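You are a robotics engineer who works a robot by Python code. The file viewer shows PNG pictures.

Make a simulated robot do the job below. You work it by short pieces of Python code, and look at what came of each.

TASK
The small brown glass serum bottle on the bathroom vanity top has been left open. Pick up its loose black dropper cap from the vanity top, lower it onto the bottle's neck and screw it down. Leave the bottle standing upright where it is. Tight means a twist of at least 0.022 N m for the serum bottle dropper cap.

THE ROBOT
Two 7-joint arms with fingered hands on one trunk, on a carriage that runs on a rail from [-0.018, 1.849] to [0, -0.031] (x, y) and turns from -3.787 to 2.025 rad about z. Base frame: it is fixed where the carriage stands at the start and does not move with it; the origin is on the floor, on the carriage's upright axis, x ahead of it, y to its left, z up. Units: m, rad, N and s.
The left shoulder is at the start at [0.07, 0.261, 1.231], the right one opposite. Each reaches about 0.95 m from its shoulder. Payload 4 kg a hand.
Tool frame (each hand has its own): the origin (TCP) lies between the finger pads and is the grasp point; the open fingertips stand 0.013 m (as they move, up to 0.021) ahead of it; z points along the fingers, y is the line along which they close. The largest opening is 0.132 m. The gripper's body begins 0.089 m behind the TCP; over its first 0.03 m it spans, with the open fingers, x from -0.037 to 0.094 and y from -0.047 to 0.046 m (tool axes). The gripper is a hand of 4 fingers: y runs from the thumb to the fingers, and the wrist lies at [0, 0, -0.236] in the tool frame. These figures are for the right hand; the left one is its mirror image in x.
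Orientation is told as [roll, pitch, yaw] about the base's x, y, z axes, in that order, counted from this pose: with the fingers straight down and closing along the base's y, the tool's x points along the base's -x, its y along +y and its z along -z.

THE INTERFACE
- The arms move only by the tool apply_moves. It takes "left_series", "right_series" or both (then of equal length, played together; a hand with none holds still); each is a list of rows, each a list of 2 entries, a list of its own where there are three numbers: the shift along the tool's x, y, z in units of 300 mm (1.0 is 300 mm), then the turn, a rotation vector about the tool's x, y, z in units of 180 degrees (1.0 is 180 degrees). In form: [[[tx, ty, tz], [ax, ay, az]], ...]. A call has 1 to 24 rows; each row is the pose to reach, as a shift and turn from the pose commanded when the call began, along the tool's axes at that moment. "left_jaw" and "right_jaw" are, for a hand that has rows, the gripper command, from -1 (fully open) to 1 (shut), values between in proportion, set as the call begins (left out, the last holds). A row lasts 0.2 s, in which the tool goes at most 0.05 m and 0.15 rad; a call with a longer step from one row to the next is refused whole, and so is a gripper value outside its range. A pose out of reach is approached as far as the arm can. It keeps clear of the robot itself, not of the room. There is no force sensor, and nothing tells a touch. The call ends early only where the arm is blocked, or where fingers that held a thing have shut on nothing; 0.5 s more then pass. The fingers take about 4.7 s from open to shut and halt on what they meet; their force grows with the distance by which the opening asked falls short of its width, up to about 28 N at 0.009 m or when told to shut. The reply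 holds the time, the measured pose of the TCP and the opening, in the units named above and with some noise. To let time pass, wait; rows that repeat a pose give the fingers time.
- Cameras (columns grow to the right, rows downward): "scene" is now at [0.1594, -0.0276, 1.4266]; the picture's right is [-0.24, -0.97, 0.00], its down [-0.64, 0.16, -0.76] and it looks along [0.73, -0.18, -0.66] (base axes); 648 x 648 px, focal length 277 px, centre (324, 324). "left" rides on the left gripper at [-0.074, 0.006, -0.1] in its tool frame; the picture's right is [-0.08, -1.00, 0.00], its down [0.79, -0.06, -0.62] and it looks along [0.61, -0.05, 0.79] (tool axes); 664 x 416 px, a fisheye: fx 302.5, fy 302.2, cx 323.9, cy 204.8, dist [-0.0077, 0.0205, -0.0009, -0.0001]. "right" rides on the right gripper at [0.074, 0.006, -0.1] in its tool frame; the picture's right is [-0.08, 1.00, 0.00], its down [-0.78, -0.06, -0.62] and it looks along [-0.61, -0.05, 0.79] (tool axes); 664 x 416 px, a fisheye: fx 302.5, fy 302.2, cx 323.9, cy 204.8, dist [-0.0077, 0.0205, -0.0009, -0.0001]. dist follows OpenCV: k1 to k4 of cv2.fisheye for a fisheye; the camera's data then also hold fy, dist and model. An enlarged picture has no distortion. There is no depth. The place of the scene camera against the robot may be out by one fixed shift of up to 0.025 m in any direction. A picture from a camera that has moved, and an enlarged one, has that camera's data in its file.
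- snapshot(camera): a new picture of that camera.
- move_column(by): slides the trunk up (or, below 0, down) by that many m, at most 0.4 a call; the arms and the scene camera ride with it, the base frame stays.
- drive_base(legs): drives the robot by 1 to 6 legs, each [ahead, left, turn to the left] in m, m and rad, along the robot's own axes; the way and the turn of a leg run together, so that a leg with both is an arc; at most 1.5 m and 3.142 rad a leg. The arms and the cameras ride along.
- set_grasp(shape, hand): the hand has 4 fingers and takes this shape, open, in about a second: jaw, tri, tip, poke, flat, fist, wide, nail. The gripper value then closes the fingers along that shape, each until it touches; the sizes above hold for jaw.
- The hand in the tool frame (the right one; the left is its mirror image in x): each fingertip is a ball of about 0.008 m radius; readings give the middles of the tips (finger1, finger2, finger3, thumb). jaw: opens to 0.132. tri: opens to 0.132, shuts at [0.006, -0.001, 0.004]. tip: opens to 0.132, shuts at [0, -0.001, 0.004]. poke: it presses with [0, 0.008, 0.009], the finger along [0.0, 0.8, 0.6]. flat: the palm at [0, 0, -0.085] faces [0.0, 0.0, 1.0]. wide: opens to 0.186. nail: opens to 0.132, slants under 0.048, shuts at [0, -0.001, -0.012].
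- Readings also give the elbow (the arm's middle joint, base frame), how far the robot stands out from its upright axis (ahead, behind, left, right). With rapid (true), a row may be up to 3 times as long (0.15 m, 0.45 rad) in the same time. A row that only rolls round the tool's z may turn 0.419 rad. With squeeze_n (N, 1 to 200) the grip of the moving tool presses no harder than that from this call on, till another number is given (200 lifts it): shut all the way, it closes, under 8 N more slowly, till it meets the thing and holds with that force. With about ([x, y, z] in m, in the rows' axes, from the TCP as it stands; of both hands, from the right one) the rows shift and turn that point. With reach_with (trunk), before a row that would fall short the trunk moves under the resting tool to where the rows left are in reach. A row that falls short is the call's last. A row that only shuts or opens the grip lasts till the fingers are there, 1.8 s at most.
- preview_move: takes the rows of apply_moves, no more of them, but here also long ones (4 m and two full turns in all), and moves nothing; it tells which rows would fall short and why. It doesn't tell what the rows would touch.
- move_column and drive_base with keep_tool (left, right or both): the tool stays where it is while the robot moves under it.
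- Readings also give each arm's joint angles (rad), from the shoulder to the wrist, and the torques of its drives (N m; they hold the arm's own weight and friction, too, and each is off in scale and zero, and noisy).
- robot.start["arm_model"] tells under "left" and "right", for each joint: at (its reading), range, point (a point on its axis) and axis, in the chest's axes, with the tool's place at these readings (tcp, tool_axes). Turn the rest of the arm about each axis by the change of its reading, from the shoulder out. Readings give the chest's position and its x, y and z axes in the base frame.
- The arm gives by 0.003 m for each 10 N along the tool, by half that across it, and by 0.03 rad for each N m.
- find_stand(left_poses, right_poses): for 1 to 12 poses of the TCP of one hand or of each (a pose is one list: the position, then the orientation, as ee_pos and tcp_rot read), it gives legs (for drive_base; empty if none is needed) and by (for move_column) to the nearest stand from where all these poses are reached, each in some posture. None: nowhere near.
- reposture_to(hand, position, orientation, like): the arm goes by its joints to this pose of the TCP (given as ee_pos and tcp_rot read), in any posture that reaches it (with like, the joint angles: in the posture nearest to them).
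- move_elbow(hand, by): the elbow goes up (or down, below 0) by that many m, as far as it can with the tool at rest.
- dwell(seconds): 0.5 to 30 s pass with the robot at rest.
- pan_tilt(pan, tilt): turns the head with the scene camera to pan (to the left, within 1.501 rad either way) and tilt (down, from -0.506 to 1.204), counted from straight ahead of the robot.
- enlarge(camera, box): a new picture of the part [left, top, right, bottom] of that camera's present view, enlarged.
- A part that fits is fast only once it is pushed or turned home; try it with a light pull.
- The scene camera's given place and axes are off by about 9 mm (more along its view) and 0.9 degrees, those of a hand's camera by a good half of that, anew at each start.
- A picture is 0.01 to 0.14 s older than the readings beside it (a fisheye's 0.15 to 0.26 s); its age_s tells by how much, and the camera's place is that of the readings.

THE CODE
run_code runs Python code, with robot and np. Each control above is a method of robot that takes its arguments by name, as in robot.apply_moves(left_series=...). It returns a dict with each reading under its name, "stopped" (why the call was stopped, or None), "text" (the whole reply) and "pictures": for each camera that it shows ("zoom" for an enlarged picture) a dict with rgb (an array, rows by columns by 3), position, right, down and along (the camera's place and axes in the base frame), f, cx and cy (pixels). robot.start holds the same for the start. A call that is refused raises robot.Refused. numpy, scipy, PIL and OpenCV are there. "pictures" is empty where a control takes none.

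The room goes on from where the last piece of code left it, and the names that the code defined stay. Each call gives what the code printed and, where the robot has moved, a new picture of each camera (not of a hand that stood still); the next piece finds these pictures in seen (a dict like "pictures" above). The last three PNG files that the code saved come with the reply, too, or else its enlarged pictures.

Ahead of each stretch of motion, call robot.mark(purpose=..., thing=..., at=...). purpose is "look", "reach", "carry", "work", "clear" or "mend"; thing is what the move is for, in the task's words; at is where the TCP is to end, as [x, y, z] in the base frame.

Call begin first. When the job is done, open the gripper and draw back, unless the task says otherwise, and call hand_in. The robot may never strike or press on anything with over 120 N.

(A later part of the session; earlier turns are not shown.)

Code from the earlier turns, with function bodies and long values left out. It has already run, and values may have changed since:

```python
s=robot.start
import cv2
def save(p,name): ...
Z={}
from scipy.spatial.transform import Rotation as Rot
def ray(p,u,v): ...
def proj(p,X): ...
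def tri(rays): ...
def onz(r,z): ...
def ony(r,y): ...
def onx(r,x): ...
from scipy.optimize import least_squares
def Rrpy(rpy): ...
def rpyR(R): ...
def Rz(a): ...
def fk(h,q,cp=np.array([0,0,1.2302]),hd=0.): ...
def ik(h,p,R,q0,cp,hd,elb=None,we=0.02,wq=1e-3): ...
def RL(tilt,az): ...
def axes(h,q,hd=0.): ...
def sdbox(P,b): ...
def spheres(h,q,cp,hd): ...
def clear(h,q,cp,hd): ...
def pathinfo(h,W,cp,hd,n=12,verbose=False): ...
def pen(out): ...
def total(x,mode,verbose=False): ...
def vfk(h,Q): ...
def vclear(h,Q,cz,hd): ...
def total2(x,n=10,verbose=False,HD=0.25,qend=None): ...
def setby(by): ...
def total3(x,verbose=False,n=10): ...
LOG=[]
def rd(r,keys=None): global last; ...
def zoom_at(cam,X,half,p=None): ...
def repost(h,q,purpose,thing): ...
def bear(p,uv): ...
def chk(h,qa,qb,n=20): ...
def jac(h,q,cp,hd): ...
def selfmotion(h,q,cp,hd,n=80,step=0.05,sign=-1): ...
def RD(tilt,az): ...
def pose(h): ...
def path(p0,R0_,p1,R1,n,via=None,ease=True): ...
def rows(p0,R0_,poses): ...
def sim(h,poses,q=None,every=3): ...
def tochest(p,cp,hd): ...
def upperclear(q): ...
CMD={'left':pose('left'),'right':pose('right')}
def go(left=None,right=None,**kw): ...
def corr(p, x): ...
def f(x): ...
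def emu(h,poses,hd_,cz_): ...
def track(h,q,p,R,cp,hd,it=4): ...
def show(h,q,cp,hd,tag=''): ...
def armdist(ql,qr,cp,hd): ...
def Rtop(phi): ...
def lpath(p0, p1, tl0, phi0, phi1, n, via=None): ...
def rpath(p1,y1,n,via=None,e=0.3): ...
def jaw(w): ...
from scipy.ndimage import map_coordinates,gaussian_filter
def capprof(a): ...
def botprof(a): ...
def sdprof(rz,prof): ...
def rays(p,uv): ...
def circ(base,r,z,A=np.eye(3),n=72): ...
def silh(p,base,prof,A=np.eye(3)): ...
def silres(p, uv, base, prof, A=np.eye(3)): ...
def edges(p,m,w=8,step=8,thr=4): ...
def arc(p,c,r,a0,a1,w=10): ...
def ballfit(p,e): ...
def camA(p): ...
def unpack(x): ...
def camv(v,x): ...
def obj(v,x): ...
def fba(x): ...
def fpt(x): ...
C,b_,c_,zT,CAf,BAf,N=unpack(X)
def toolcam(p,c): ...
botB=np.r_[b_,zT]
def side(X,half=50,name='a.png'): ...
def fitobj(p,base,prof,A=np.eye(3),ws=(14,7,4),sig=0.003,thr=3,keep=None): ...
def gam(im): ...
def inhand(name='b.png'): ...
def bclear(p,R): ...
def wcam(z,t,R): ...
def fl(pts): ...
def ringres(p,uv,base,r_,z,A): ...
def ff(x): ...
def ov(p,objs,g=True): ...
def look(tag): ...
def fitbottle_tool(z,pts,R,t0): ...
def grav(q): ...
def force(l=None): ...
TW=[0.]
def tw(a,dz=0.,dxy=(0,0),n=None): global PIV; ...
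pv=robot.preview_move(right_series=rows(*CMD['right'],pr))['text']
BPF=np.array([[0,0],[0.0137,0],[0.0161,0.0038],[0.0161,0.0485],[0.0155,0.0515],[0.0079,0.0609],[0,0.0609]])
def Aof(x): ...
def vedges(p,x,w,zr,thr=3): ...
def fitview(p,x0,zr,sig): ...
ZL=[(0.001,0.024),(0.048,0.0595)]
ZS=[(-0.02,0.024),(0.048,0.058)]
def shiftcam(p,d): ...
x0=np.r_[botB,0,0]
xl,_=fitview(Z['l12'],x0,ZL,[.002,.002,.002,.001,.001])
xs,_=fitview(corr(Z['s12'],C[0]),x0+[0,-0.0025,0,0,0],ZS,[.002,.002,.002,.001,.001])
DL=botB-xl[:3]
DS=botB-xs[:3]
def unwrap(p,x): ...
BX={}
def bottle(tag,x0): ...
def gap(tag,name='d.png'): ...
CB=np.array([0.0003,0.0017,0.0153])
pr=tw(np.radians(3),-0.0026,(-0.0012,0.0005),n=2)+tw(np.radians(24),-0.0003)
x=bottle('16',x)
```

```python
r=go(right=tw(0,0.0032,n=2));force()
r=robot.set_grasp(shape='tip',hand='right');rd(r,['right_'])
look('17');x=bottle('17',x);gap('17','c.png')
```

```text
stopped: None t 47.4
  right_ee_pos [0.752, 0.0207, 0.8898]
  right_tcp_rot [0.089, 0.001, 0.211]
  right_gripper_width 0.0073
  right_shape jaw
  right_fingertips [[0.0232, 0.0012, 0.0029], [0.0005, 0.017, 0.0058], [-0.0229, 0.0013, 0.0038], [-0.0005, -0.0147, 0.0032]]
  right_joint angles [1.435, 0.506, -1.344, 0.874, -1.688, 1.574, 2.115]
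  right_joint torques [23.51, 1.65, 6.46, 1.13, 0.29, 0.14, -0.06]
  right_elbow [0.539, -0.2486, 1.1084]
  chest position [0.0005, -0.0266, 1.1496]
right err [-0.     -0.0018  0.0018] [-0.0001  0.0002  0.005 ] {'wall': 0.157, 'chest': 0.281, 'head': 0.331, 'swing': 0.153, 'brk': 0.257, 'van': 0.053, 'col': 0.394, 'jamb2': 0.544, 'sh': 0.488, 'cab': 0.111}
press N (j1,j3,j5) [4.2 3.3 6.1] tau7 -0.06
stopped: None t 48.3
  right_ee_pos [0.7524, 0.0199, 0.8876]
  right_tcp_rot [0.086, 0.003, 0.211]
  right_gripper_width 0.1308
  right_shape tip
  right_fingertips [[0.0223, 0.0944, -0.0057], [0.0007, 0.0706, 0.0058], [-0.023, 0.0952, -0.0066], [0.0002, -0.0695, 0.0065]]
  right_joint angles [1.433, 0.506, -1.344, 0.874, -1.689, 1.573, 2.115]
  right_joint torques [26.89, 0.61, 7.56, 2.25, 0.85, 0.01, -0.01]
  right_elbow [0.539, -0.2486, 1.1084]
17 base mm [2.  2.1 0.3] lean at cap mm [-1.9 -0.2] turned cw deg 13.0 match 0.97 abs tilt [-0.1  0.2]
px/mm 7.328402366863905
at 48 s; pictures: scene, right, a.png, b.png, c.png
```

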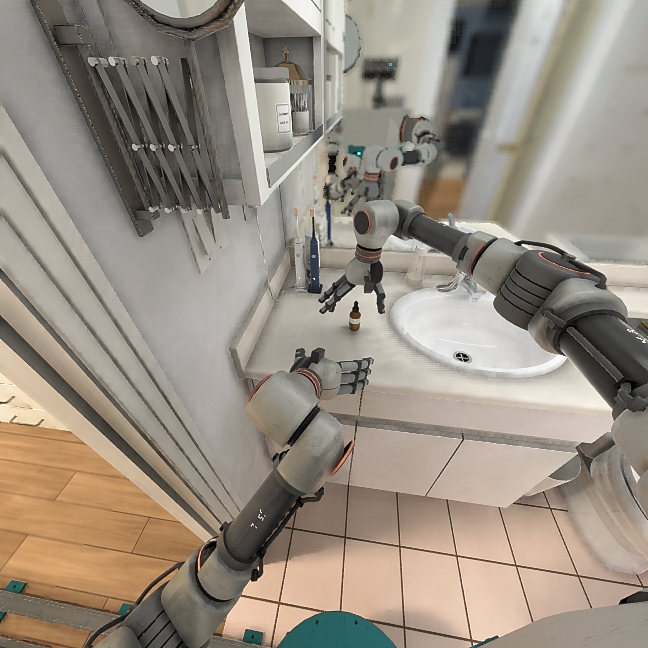

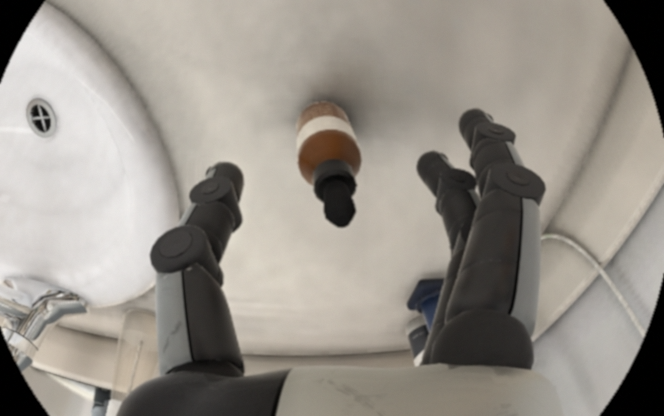

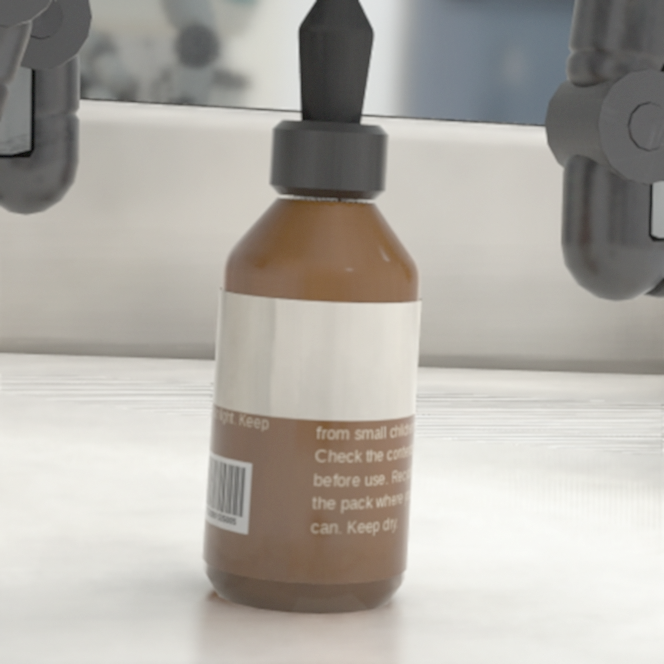

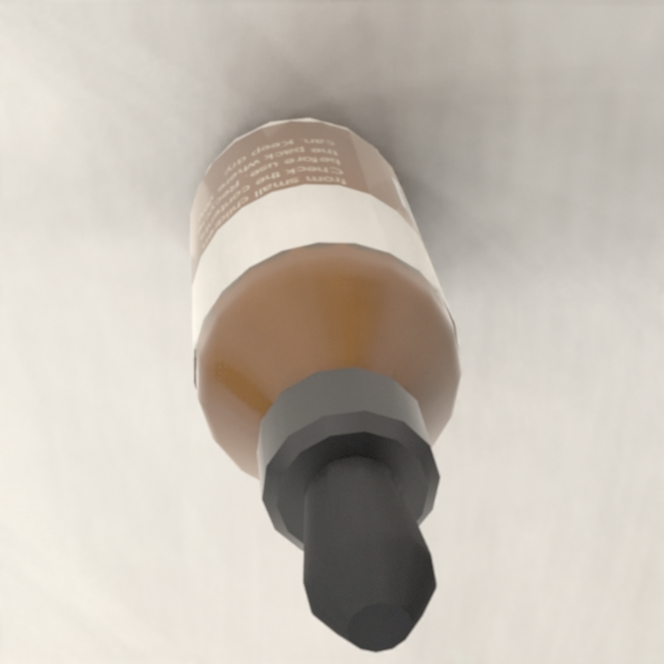

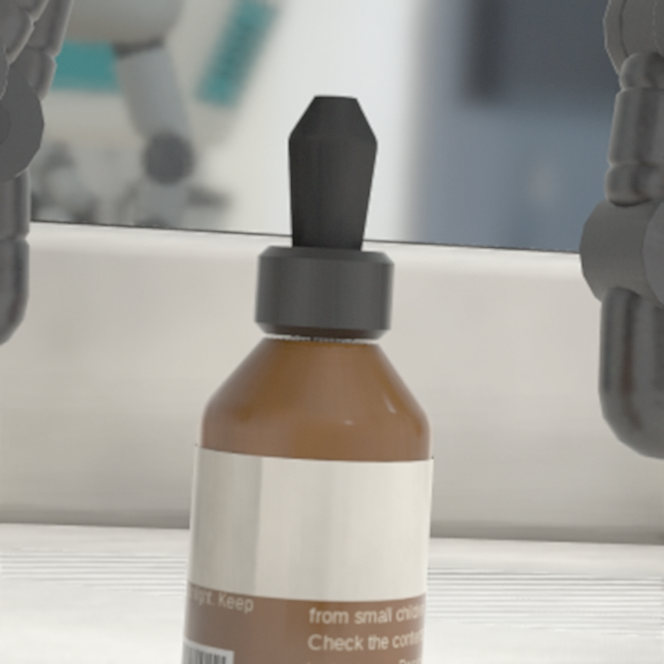

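```python
def both(g=0.0004):
    c=capprof(CAf);c=c[1:].copy();c[:,1]+=0.0609+g;return np.vstack([BPF[:-1],c])
def capintool(z,R,guess,g=0.0004,keep=None):
    p=toolcam(z,C[2]);A=R.T;b0=np.array(guess)-A[:,2]*(0.0609+g)
    b,im=fitobj(p,b0,both(g),A,ws=(16,8,4,3),keep=keep);return b+A[:,2]*(0.0609+g),im
R17=Rrpy(last['right_tcp_rot']);cb,im=capintool(Z['rb17'],R17,[0,0.004,0.0125]);print(cb);save(im,'d.png')
p0,Rr=CMD['right'];piv=p0+Rr@cb
errR=Rot.from_matrix(R17@Rr.T).as_rotvec();print(errR)
CB=np.array([0.0002,-0.0003,0.0138]);n=20;pr=[];e0=rpyR(Rr);Y1=2.95
for i in range(1,n+1):
    a=min(1,i/8);R=Rrpy([e0[0]*(1-a),e0[1]*(1-a),e0[2]+(Y1-e0[2])*i/n]);pr.append((piv-R@(cb*(1-a)+CB*a),R))
print(pr[-1][0]);robot.mark(purpose='reach',thing='dropper cap',at=[float(v) for v in pr[-1][0]])
r=go(right=pr,right_jaw=jaw(0.031));look('18');gap('18','c.png')
```

```text
[-0.0002  0.0038  0.0124]
[-0.0034  0.0015  0.005 ]
[0.7509 0.0271 0.8898]
stopped: None t 52.7
  right_ee_pos [0.7509, 0.0242, 0.8894]
  right_tcp_rot [0.002, -0.003, 2.95]
  right_gripper_width 0.0323
  right_shape tip
  right_fingertips [[0.0232, 0.0996, -0.0098], [0.0003, 0.0235, 0.0051], [-0.0228, 0.0996, -0.0098], [0.0002, -0.0246, 0.0031]]
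  right_joint angles [1.487, 0.457, -1.443, 0.845, -1.686, 1.592, -0.593]
  right_joint torques [27.37, 0.57, 7.73, 1.06, 0.68, 0.09, -0.04]
  right_elbow [0.5376, -0.2308, 1.1239]
  chest position [0.0005, -0.0279, 1.1499]
right err [ 0.     -0.0029 -0.0004] [-0.0014  0.0033  0.    ] {'wall': 0.157, 'chest': 0.276, 'head': 0.318, 'swing': 0.14, 'brk': 0.239, 'van': 0.06, 'col': 0.388, 'jamb2': 0.544, 'sh': 0.517, 'cab': 0.089}
px/mm 7.328402366863905
at 53 s; pictures: scene, right, a.png, b.png, c.png
```

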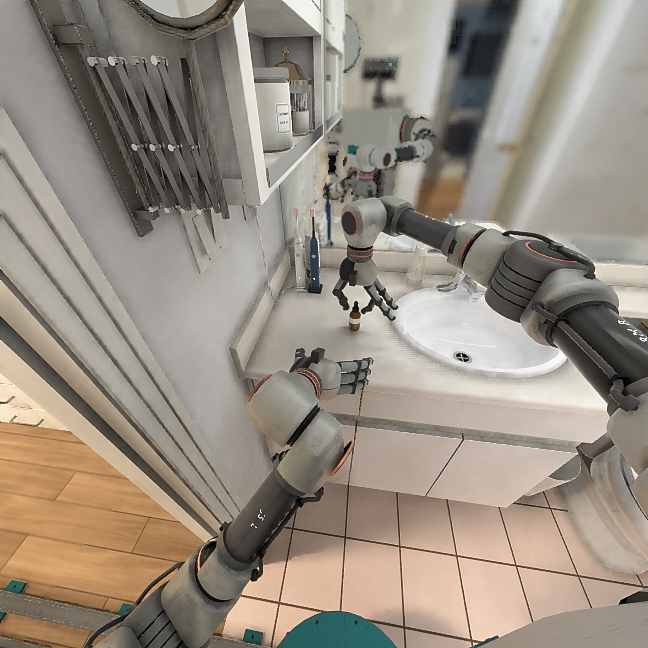

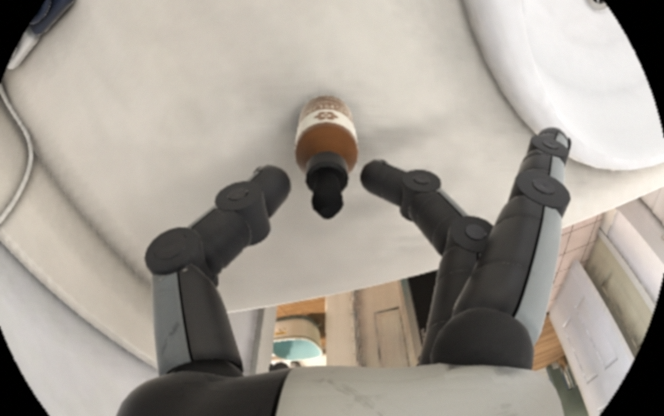

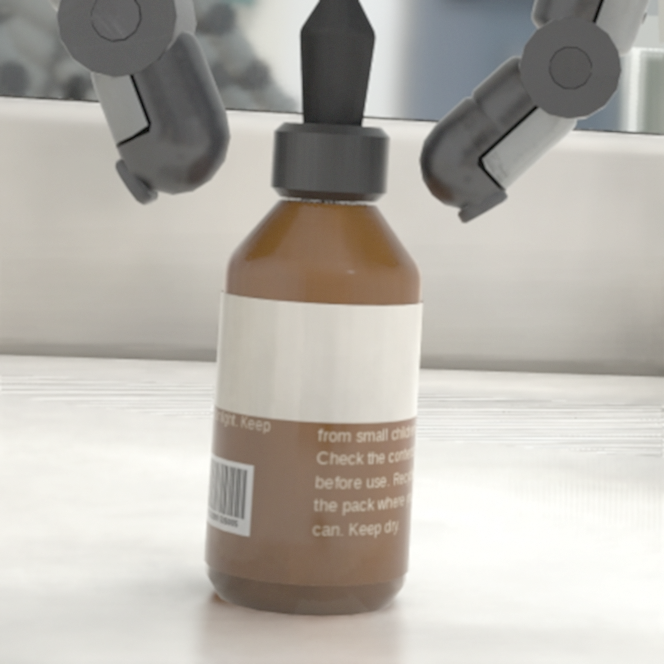

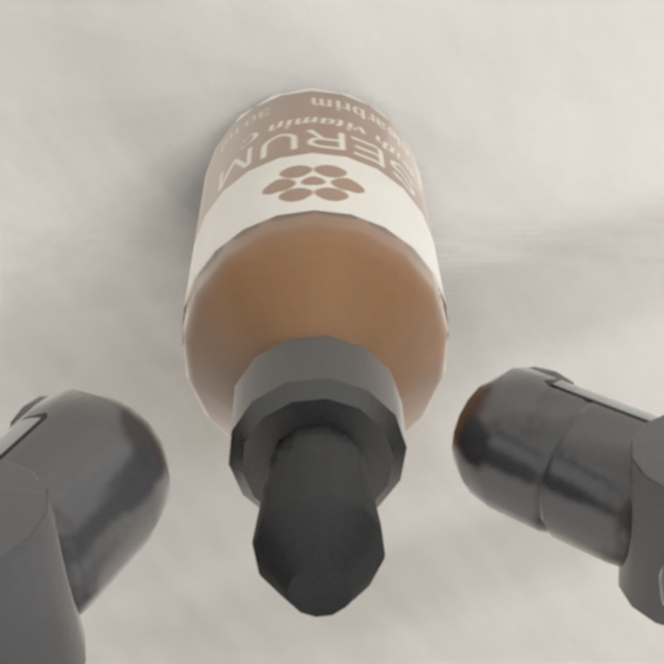

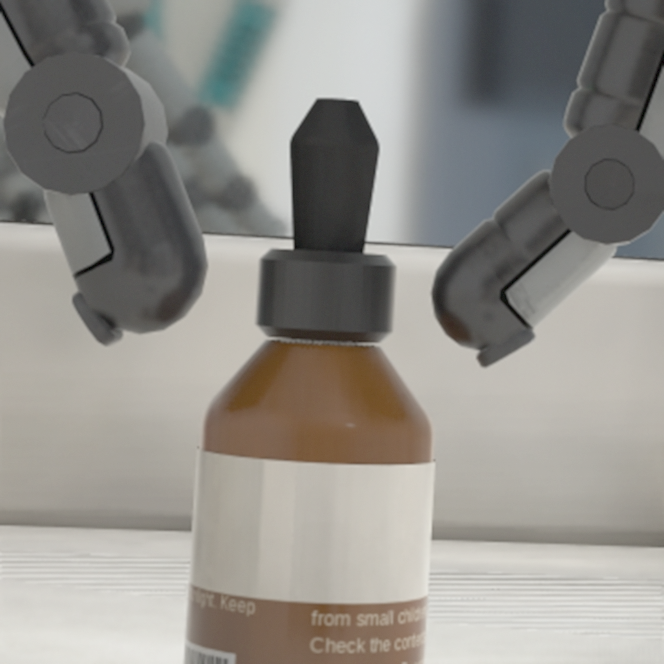

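```python
R18=Rrpy(last['right_tcp_rot']);cb,im=capintool(Z['rb18'],R18,[0.002,0.0007,0.0138]);print(cb)
p=toolcam(Z['rb18'],C[2])
for n,a_,h in[('f2',((515,441),62,115,250),0.0068),('th',((92,467),77,-100,40),0.0085)]:
    d,sn=ballfit(p,arc(p,*a_));Xb=onz((p['position'],d),cb[2]-h);print(n,Xb,Xb-cb,sn*np.linalg.norm(Xb-p['position']))
save(im,'d.png')
```

```text
[0.0028 0.0013 0.0147]
f2 [0.0003 0.0237 0.0079] [-0.0025  0.0224 -0.0068] 0.007705140588360266
th [ 0.0003 -0.0245  0.0062] [-0.0025 -0.0258 -0.0085] 0.009401256400925768
at 53 s; pictures: d.png
```

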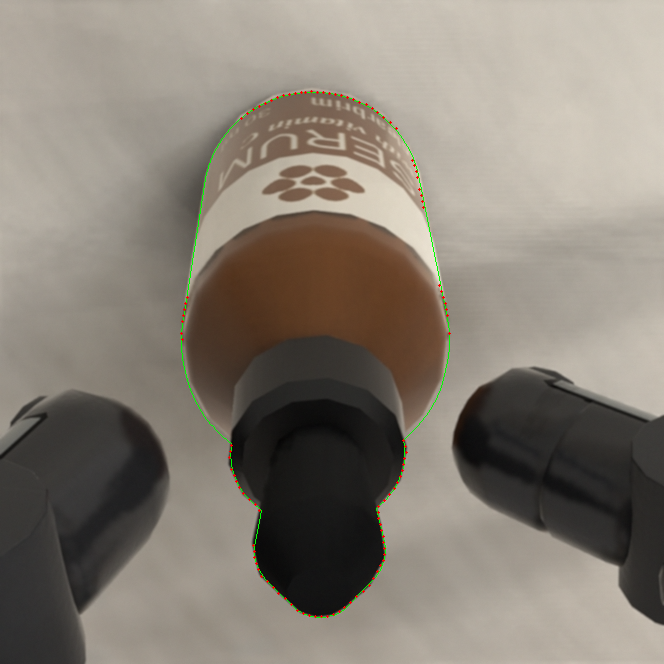

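```python
p0,Rr=CMD['right'];pg=p0+Rr@[0.0026,0.0008,-0.0008]
r=go(right=[(pg,Rr)]*2,right_jaw=1.0,squeeze_n=6)
r=go(right=[(pg,Rr)]*2,right_jaw=1.0,squeeze_n=13)
force();look('19');x=bottle('19',x);gap('19','c.png')
```

```text
stopped: None t 53.5
  right_ee_pos [0.7516, 0.0242, 0.8888]
  right_tcp_rot [0.002, -0.003, 2.95]
  right_gripper_width 0.02
  right_shape tip
  right_fingertips [[0.0225, 0.1009, -0.0123], [-0.0004, 0.017, 0.005], [-0.0241, 0.1026, -0.0116], [-0.0008, -0.0189, 0.0036]]
  right_joint angles [1.487, 0.457, -1.443, 0.834, -1.686, 1.592, -0.602]
  right_joint torques [27.21, 1.24, 7.8, 1.51, 0.65, 0.08, 0.06]
  right_elbow [0.5376, -0.2308, 1.1239]
  chest position [0.0005, -0.0279, 1.1499]
right err [-0.0017 -0.0016 -0.0018] [-0.0014  0.0033  0.    ] {'wall': 0.159, 'chest': 0.276, 'head': 0.318, 'swing': 0.142, 'brk': 0.242, 'van': 0.06, 'col': 0.388, 'jamb2': 0.544, 'sh': 0.518, 'cab': 0.091}
stopped: None t 55.1
  right_ee_pos [0.7516, 0.0252, 0.8899]
  right_tcp_rot [0.002, -0.003, 2.95]
  right_gripper_width 0.0169
  right_shape tip
  right_fingertips [[0.0231, 0.0825, 0.0023], [-0.0003, 0.015, 0.0047], [-0.0232, 0.0826, 0.0018], [-0.0005, -0.0164, 0.0032]]
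  right_joint angles [1.487, 0.454, -1.443, 0.833, -1.686, 1.592, -0.602]
  right_joint torques [27.12, 0.8, 7.94, 1.11, 0.77, 0.06, -0.07]
  right_elbow [0.5419, -0.2294, 1.124]
  chest position [0.0006, -0.0279, 1.1499]
right err [-0.0017 -0.0006 -0.0007] [-0.0014  0.0033  0.    ] {'wall': 0.158, 'chest': 0.276, 'head': 0.318, 'swing': 0.141, 'brk': 0.241, 'van': 0.06, 'col': 0.388, 'jamb2': 0.544, 'sh': 0.519, 'cab': 0.09}
press N (j1,j3,j5) [-0.8 -2.1 -0.5] tau7 -0.07
19 base mm [2.2 3.  0.8] lean at cap mm [-1.9 -1.2] turned cw deg 10.5 match 0.97 abs tilt [0.8 0.3]
px/mm 7.328402366863905
at 55 s; pictures: scene, right, a.png, b.png, c.png
```

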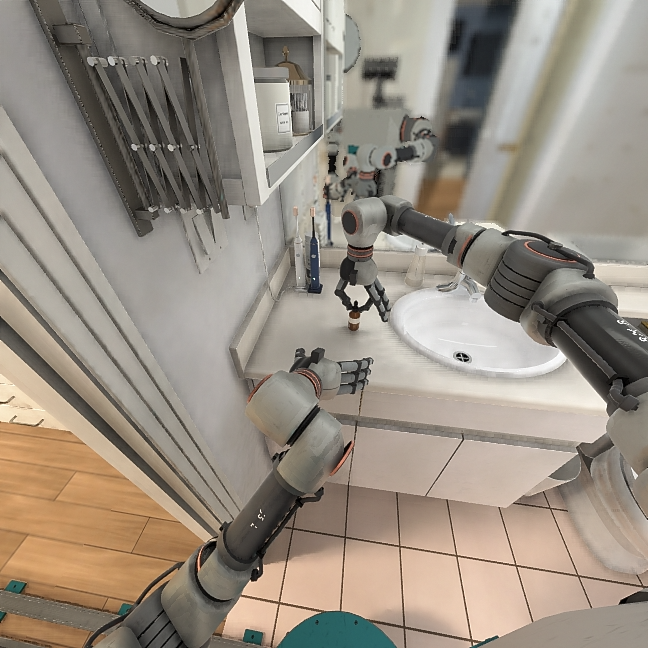

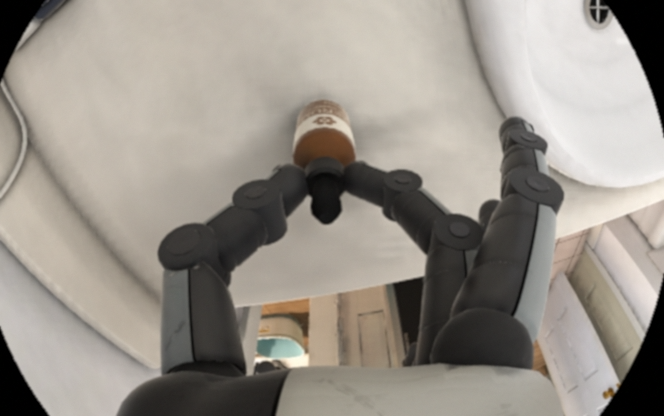

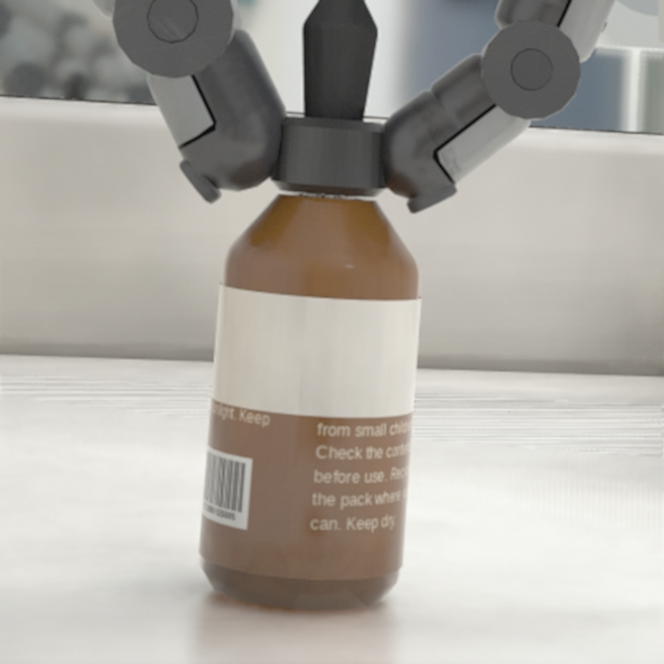

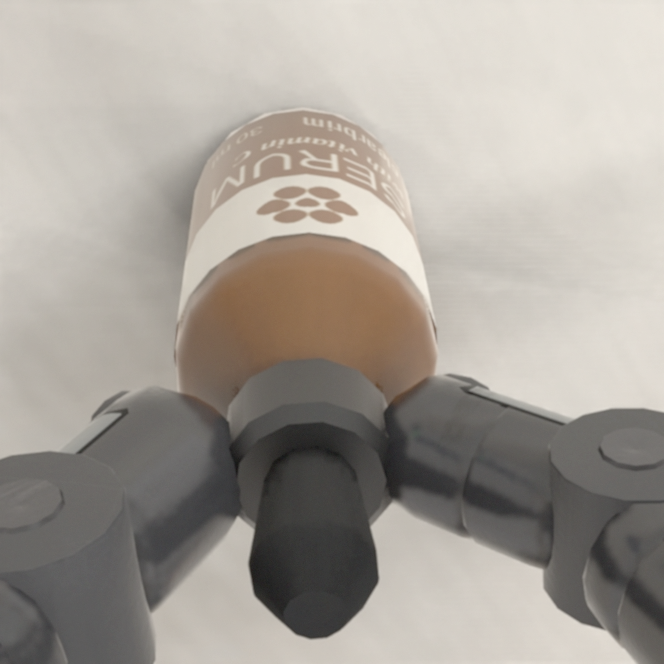

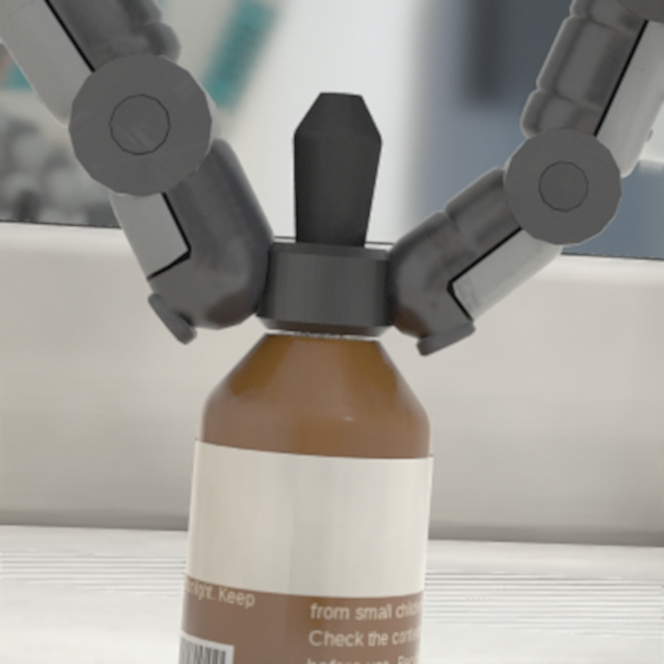

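```python
CB=np.array([-0.0001,0.0001,0.0147]);RT0=CMD['right'][1].copy();TW[0]=0;PIV=CMD['right'][0]+RT0@CB
robot.mark(purpose='work',thing='dropper cap',at=[float(v) for v in CMD['right'][0]-[0,0,0.003]])
pr=tw(0,-0.0068,(0.0007,0.0005),n=3)+tw(np.radians(32),-0.0003)
r=go(right=pr);force();look('20');x=bottle('20',x);gap('20','c.png')
```

```text
stopped: None t 56.9
  right_ee_pos [0.7533, 0.0272, 0.8888]
  right_tcp_rot [-0.002, -0.001, 2.391]
  right_gripper_width 0.0168
  right_shape tip
  right_fingertips [[0.0223, 0.0822, 0.0037], [-0.0003, 0.014, 0.0039], [-0.0233, 0.0822, 0.0031], [-0.0005, -0.0164, 0.0032]]
  right_joint angles [1.478, 0.454, -1.431, 0.829, -1.696, 1.587, -0.052]
  right_joint torques [21.67, 0.42, 5.92, 1.05, 0.24, 0.01, 0.09]
  right_elbow [0.542, -0.2294, 1.1231]
  chest position [0.0003, -0.0283, 1.1502]
right err [-0.0007  0.001   0.0053] [ 0.0021 -0.0006 -0.0005] {'wall': 0.176, 'chest': 0.275, 'head': 0.318, 'swing': 0.145, 'brk': 0.243, 'van': 0.057, 'col': 0.388, 'jamb2': 0.544, 'sh': 0.519, 'cab': 0.092}
press N (j1,j3,j5) [7.7 4.6 7.6] tau7 0.09
20 base mm [ 3.4  3.2 -0.8] lean at cap mm [-0.4 -0.3] turned cw deg 36.75 match 0.95 abs tilt [0.  1.4]
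px/mm 7.328402366863905
at 57 s; pictures: scene, right, a.png, b.png, c.png
```

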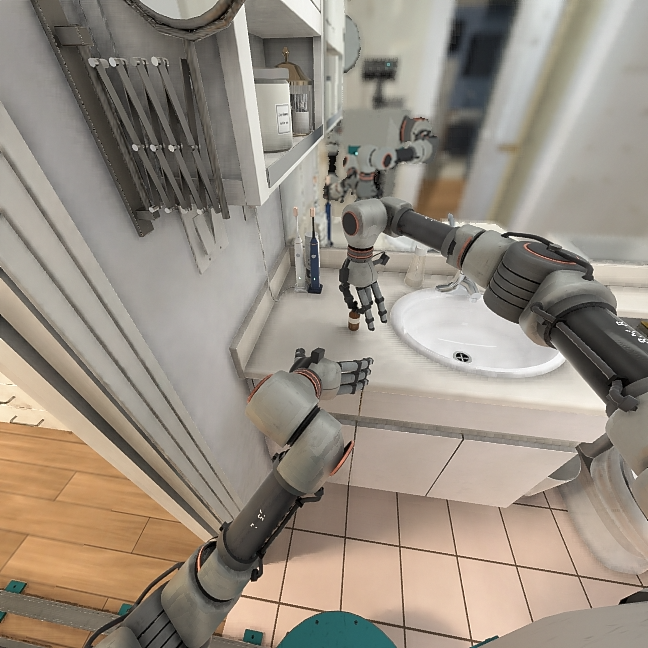

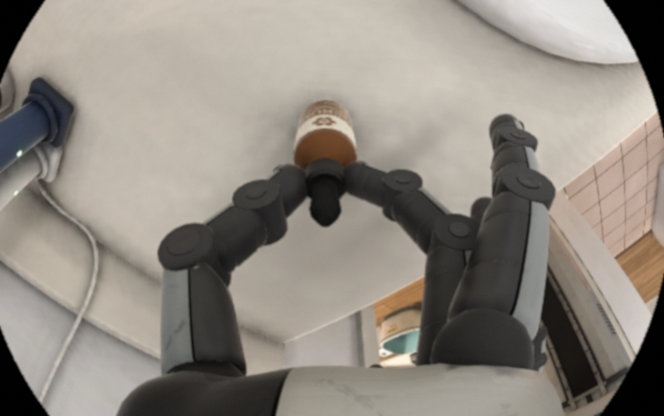

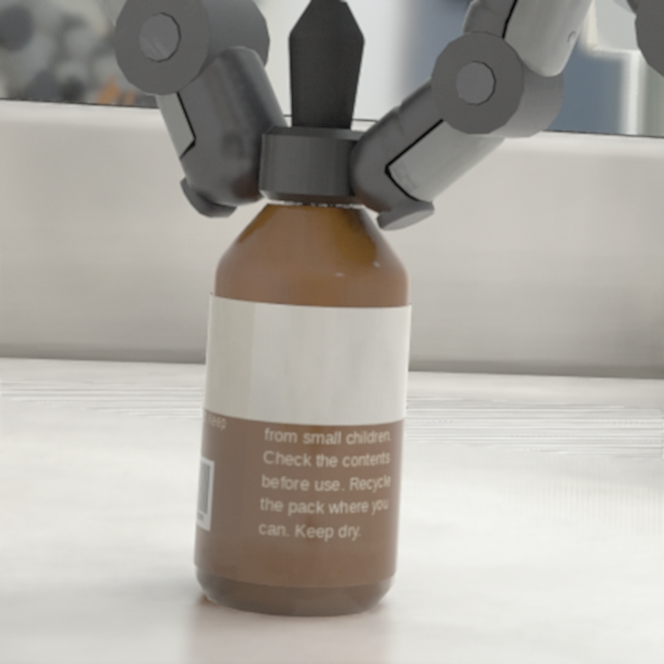

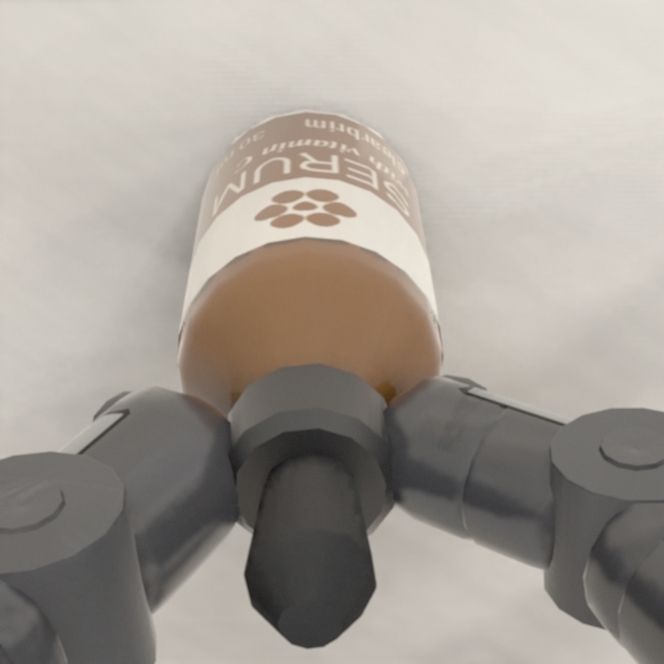

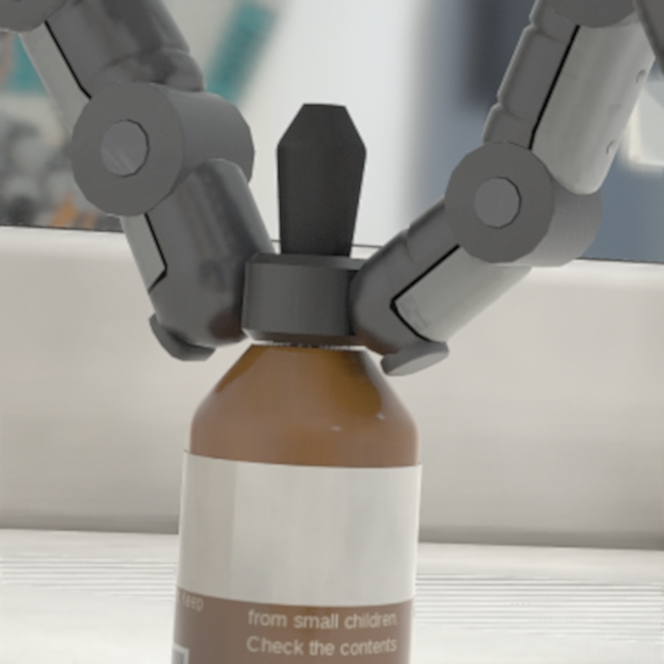

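```python
base7=[l['right_joint torques'][6] for l in [s]+LOG if l['time_s']<46 or 48<l['time_s']<56]
T=[last['right_joint torques']]
for i in range(5):
    l=robot.dwell(seconds=0.5);T.append(l['right_joint torques']);LOG.append(l);last=l
T=np.array(T);print(T);print('loaded',T[:,6].mean(),T[:,6].std(ddof=1)/np.sqrt(len(T)),'free',np.mean(base7),np.std(base7),len(base7))
force();look('21');x=bottle('21',x);gap('21','c.png')
```

```text
[[21.67  0.42  5.92  1.05  0.24  0.01  0.09]
 [21.69  0.21  6.13  0.9   0.33  0.03 -0.03]
 [21.68  0.4   5.5   1.09  0.38 -0.04 -0.08]
 [22.33 -0.06  5.67  0.67  0.37 -0.02  0.01]
 [21.76  0.64  5.6   1.44  0.35  0.04  0.02]
 [21.22  0.69  5.63  1.01  0.35 -0.11 -0.04]]
loaded -0.005000000000000001 0.024048561980570347 free -0.04041666666666668 0.043443369907143356 24
press N (j1,j3,j5) [8.4 5.6 5.9] tau7 -0.04
21 base mm [ 3.8  3.5 -0.8] lean at cap mm [-1.6 -0.3] turned cw deg 40.75 match 0.96 abs tilt [0.  0.4]
px/mm 7.328402366863905
at 59 s; pictures: scene, a.png, b.png, c.png
```

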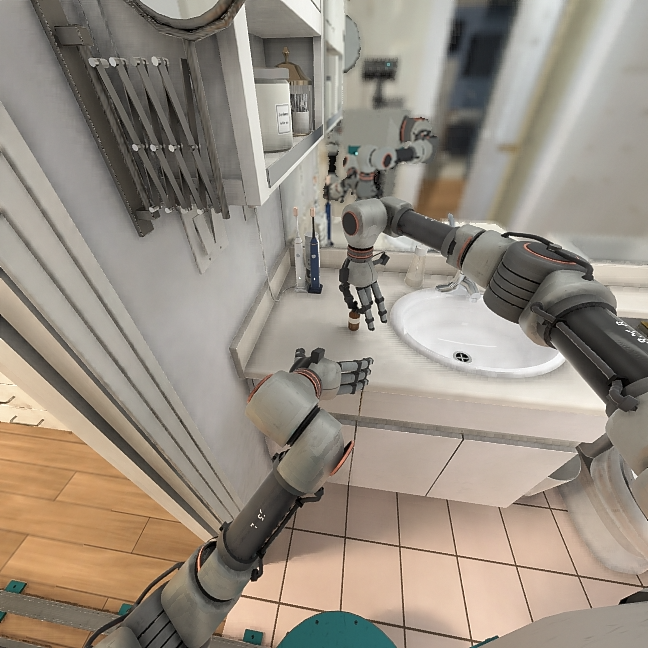

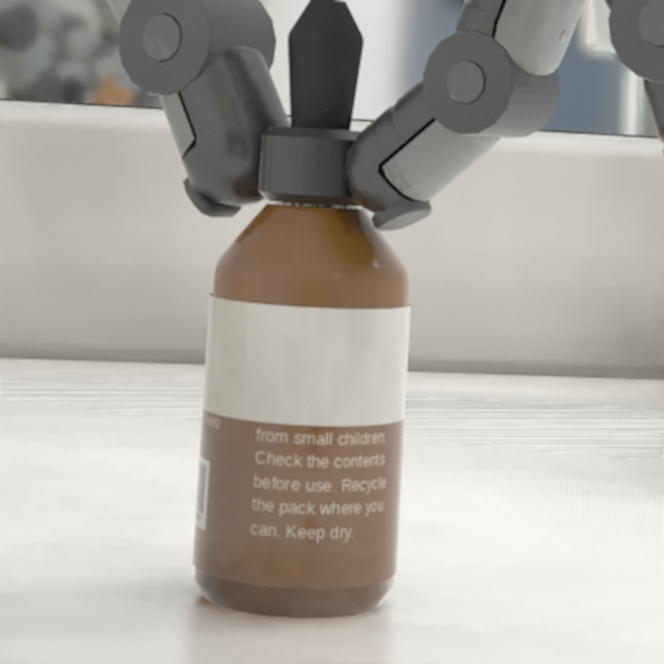

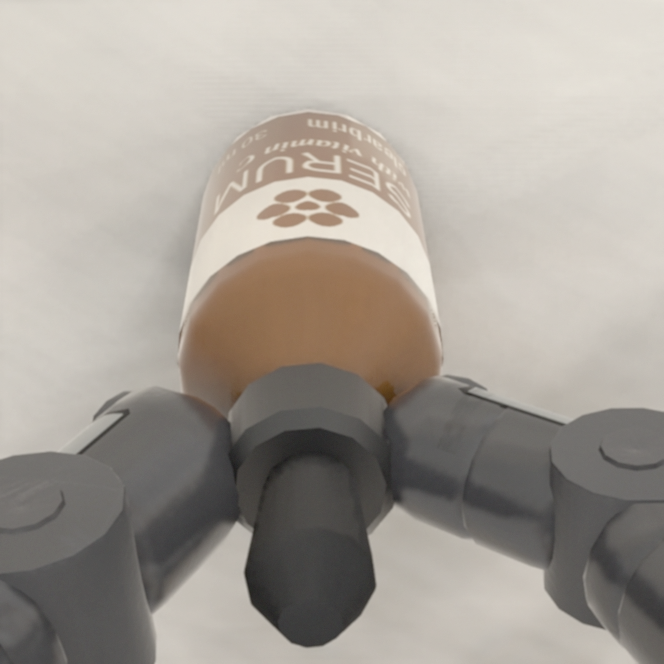

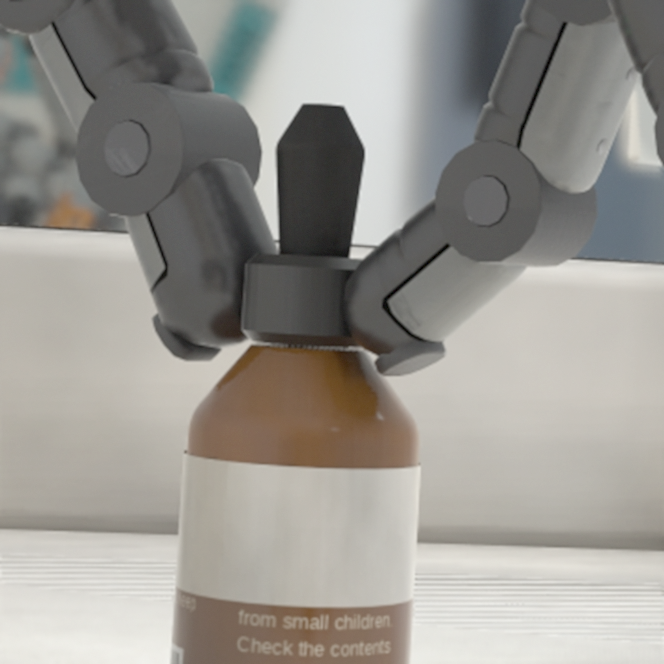

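```python
robot.mark(purpose='mend',thing='serum bottle',at=[float(v) for v in CMD['right'][0]+[0,0,0.007]])
pr=tw(0,0.0078,(-0.0007,-0.0005),n=3)+tw(np.radians(-56),0,(-0.002,-0.002))
r=go(right=pr,squeeze_n=22);force();look('22')
try: x=bottle('22',np.r_[botB+[0.001,0.001,0.0015],0,0])
except Exception as e: print(e)
gap('22','c.png')
```

```text
stopped: None t 61.8
  right_ee_pos [0.7498, 0.0241, 0.8906]
  right_tcp_rot [0.002, -0.004, -2.917]
  right_gripper_width 0.0168
  right_shape tip
  right_fingertips [[0.0226, 0.0778, 0.0041], [-0.0003, 0.014, 0.0039], [-0.0231, 0.0778, 0.0041], [-0.0005, -0.0164, 0.0032]]
  right_joint angles [1.491, 0.464, -1.452, 0.85, -1.679, 1.59, -1.014]
  right_joint torques [27.47, 0.59, 8.02, 0.98, 0.85, 0.11, -0.05]
  right_elbow [0.5403, -0.2327, 1.1252]
  chest position [-0.0, -0.0281, 1.1494]
right err [-0.0014  0.0003 -0.0007] [-0.0028  0.0035 -0.0027] {'wall': 0.161, 'chest': 0.277, 'head': 0.319, 'swing': 0.141, 'brk': 0.241, 'van': 0.06, 'col': 0.389, 'jamb2': 0.544, 'sh': 0.516, 'cab': 0.091}
press N (j1,j3,j5) [-1.5 -2.  -1.8] tau7 -0.05
22 base mm [0.1 2.1 2.3] lean at cap mm [-1.7 -1.2] turned cw deg -12.0 match 0.97 abs tilt [0.7 0.4]
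px/mm 7.328402366863905
at 62 s; pictures: scene, right, a.png, b.png, c.png
```

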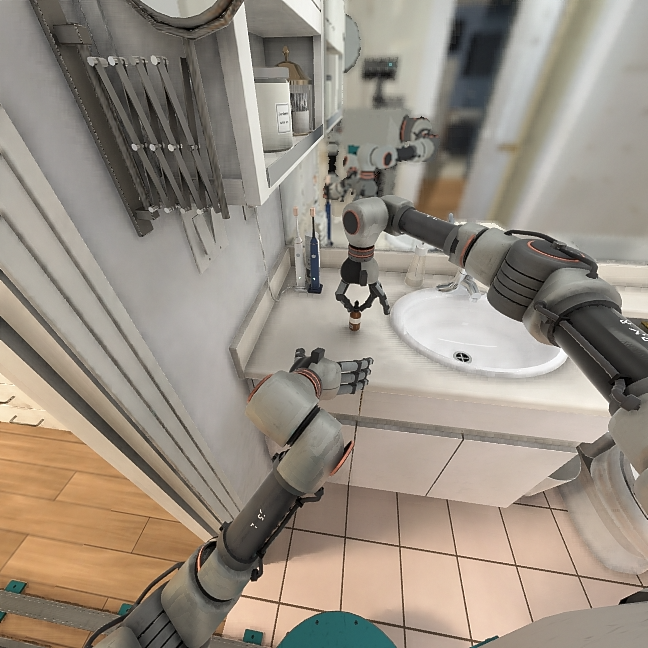

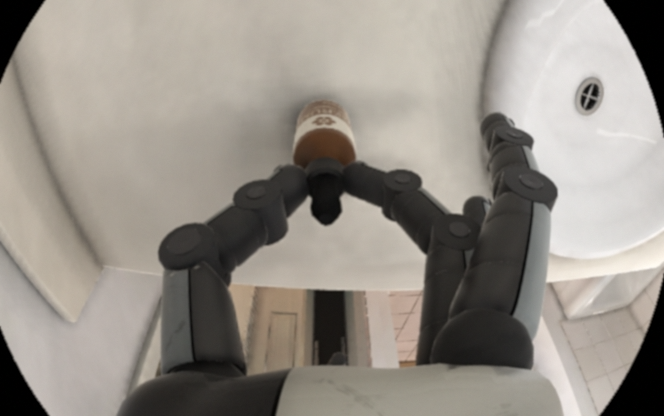

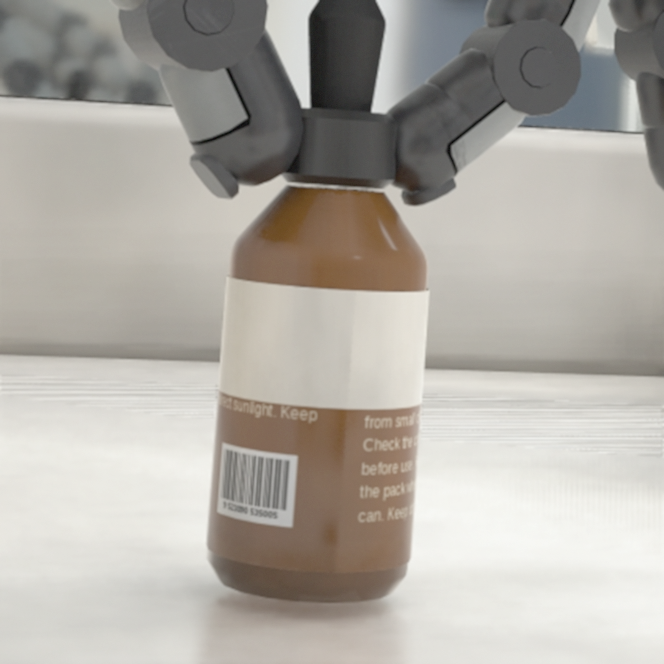

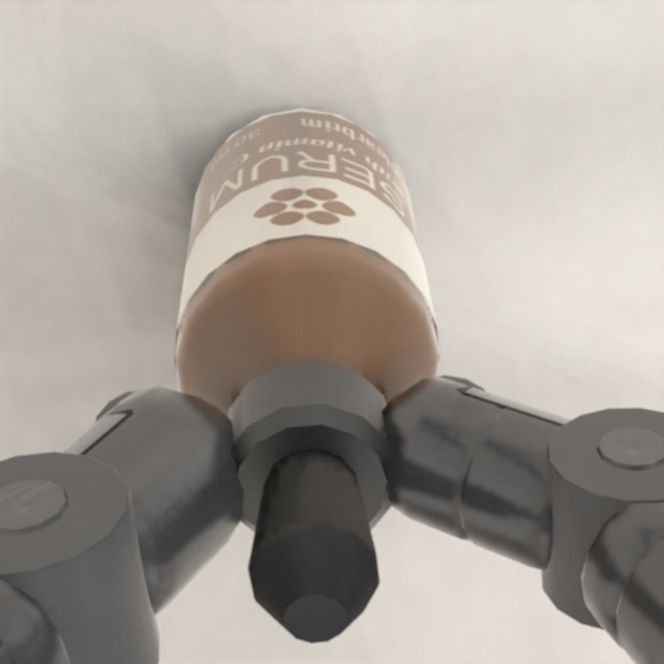

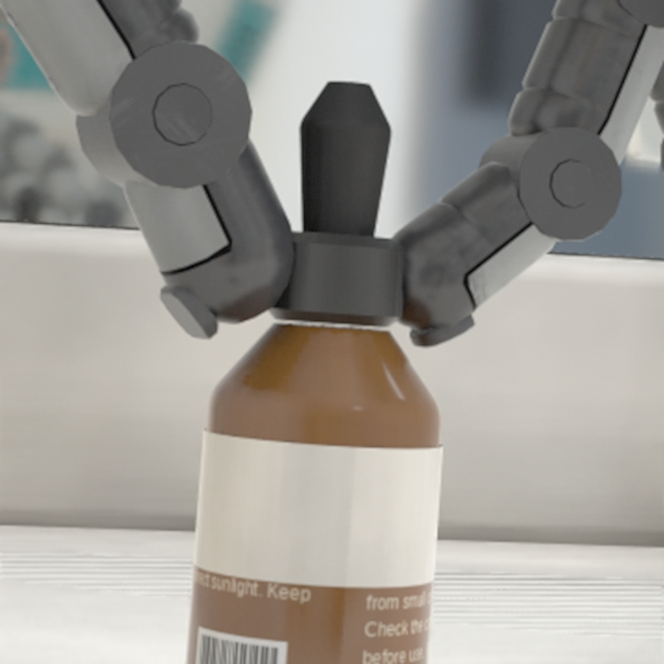

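```python
robot.mark(purpose='work',thing='dropper cap',at=[float(v) for v in CMD['right'][0]-[0,0,0.004]])
pr=tw(0,-0.003,n=2)+tw(0,-0.0105,(0.001,0.0007),n=4)
r=go(right=pr);force();look('23');x=bottle('23',np.r_[botB+[0.001,0.002,-0.001],0,0]);gap('23','c.png')
```

```text
stopped: None t 63.1
  right_ee_pos [0.7505, 0.0241, 0.8865]
  right_tcp_rot [-0.001, 0.003, -2.915]
  right_gripper_width 0.0176
  right_shape tip
  right_fingertips [[0.0226, 0.0778, 0.0041], [-0.0003, 0.014, 0.0039], [-0.0231, 0.0778, 0.0041], [0.0, -0.0154, 0.0018]]
  right_joint angles [1.482, 0.461, -1.452, 0.845, -1.682, 1.578, -1.018]
  right_joint torques [15.24, 0.79, 3.0, 0.07, -0.38, -0.12, -0.14]
  right_elbow [0.5405, -0.2309, 1.1214]
  chest position [-0.0016, -0.0283, 1.1496]
right err [-0.0017 -0.0004  0.0087] [ 0.0016 -0.0027 -0.0007] {'wall': 0.16, 'chest': 0.276, 'head': 0.319, 'swing': 0.146, 'brk': 0.242, 'van': 0.055, 'col': 0.389, 'jamb2': 0.544, 'sh': 0.517, 'cab': 0.094}
press N (j1,j3,j5) [17.6 14.7 17.1] tau7 -0.14
23 base mm [ 0.9  2.1 -1.2] lean at cap mm [-2.3 -0.4] turned cw deg -15.5 match 0.95 abs tilt [ 0.1 -0.1]
px/mm 7.328402366863905
at 63 s; pictures: scene, right, a.png, b.png, c.png
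```

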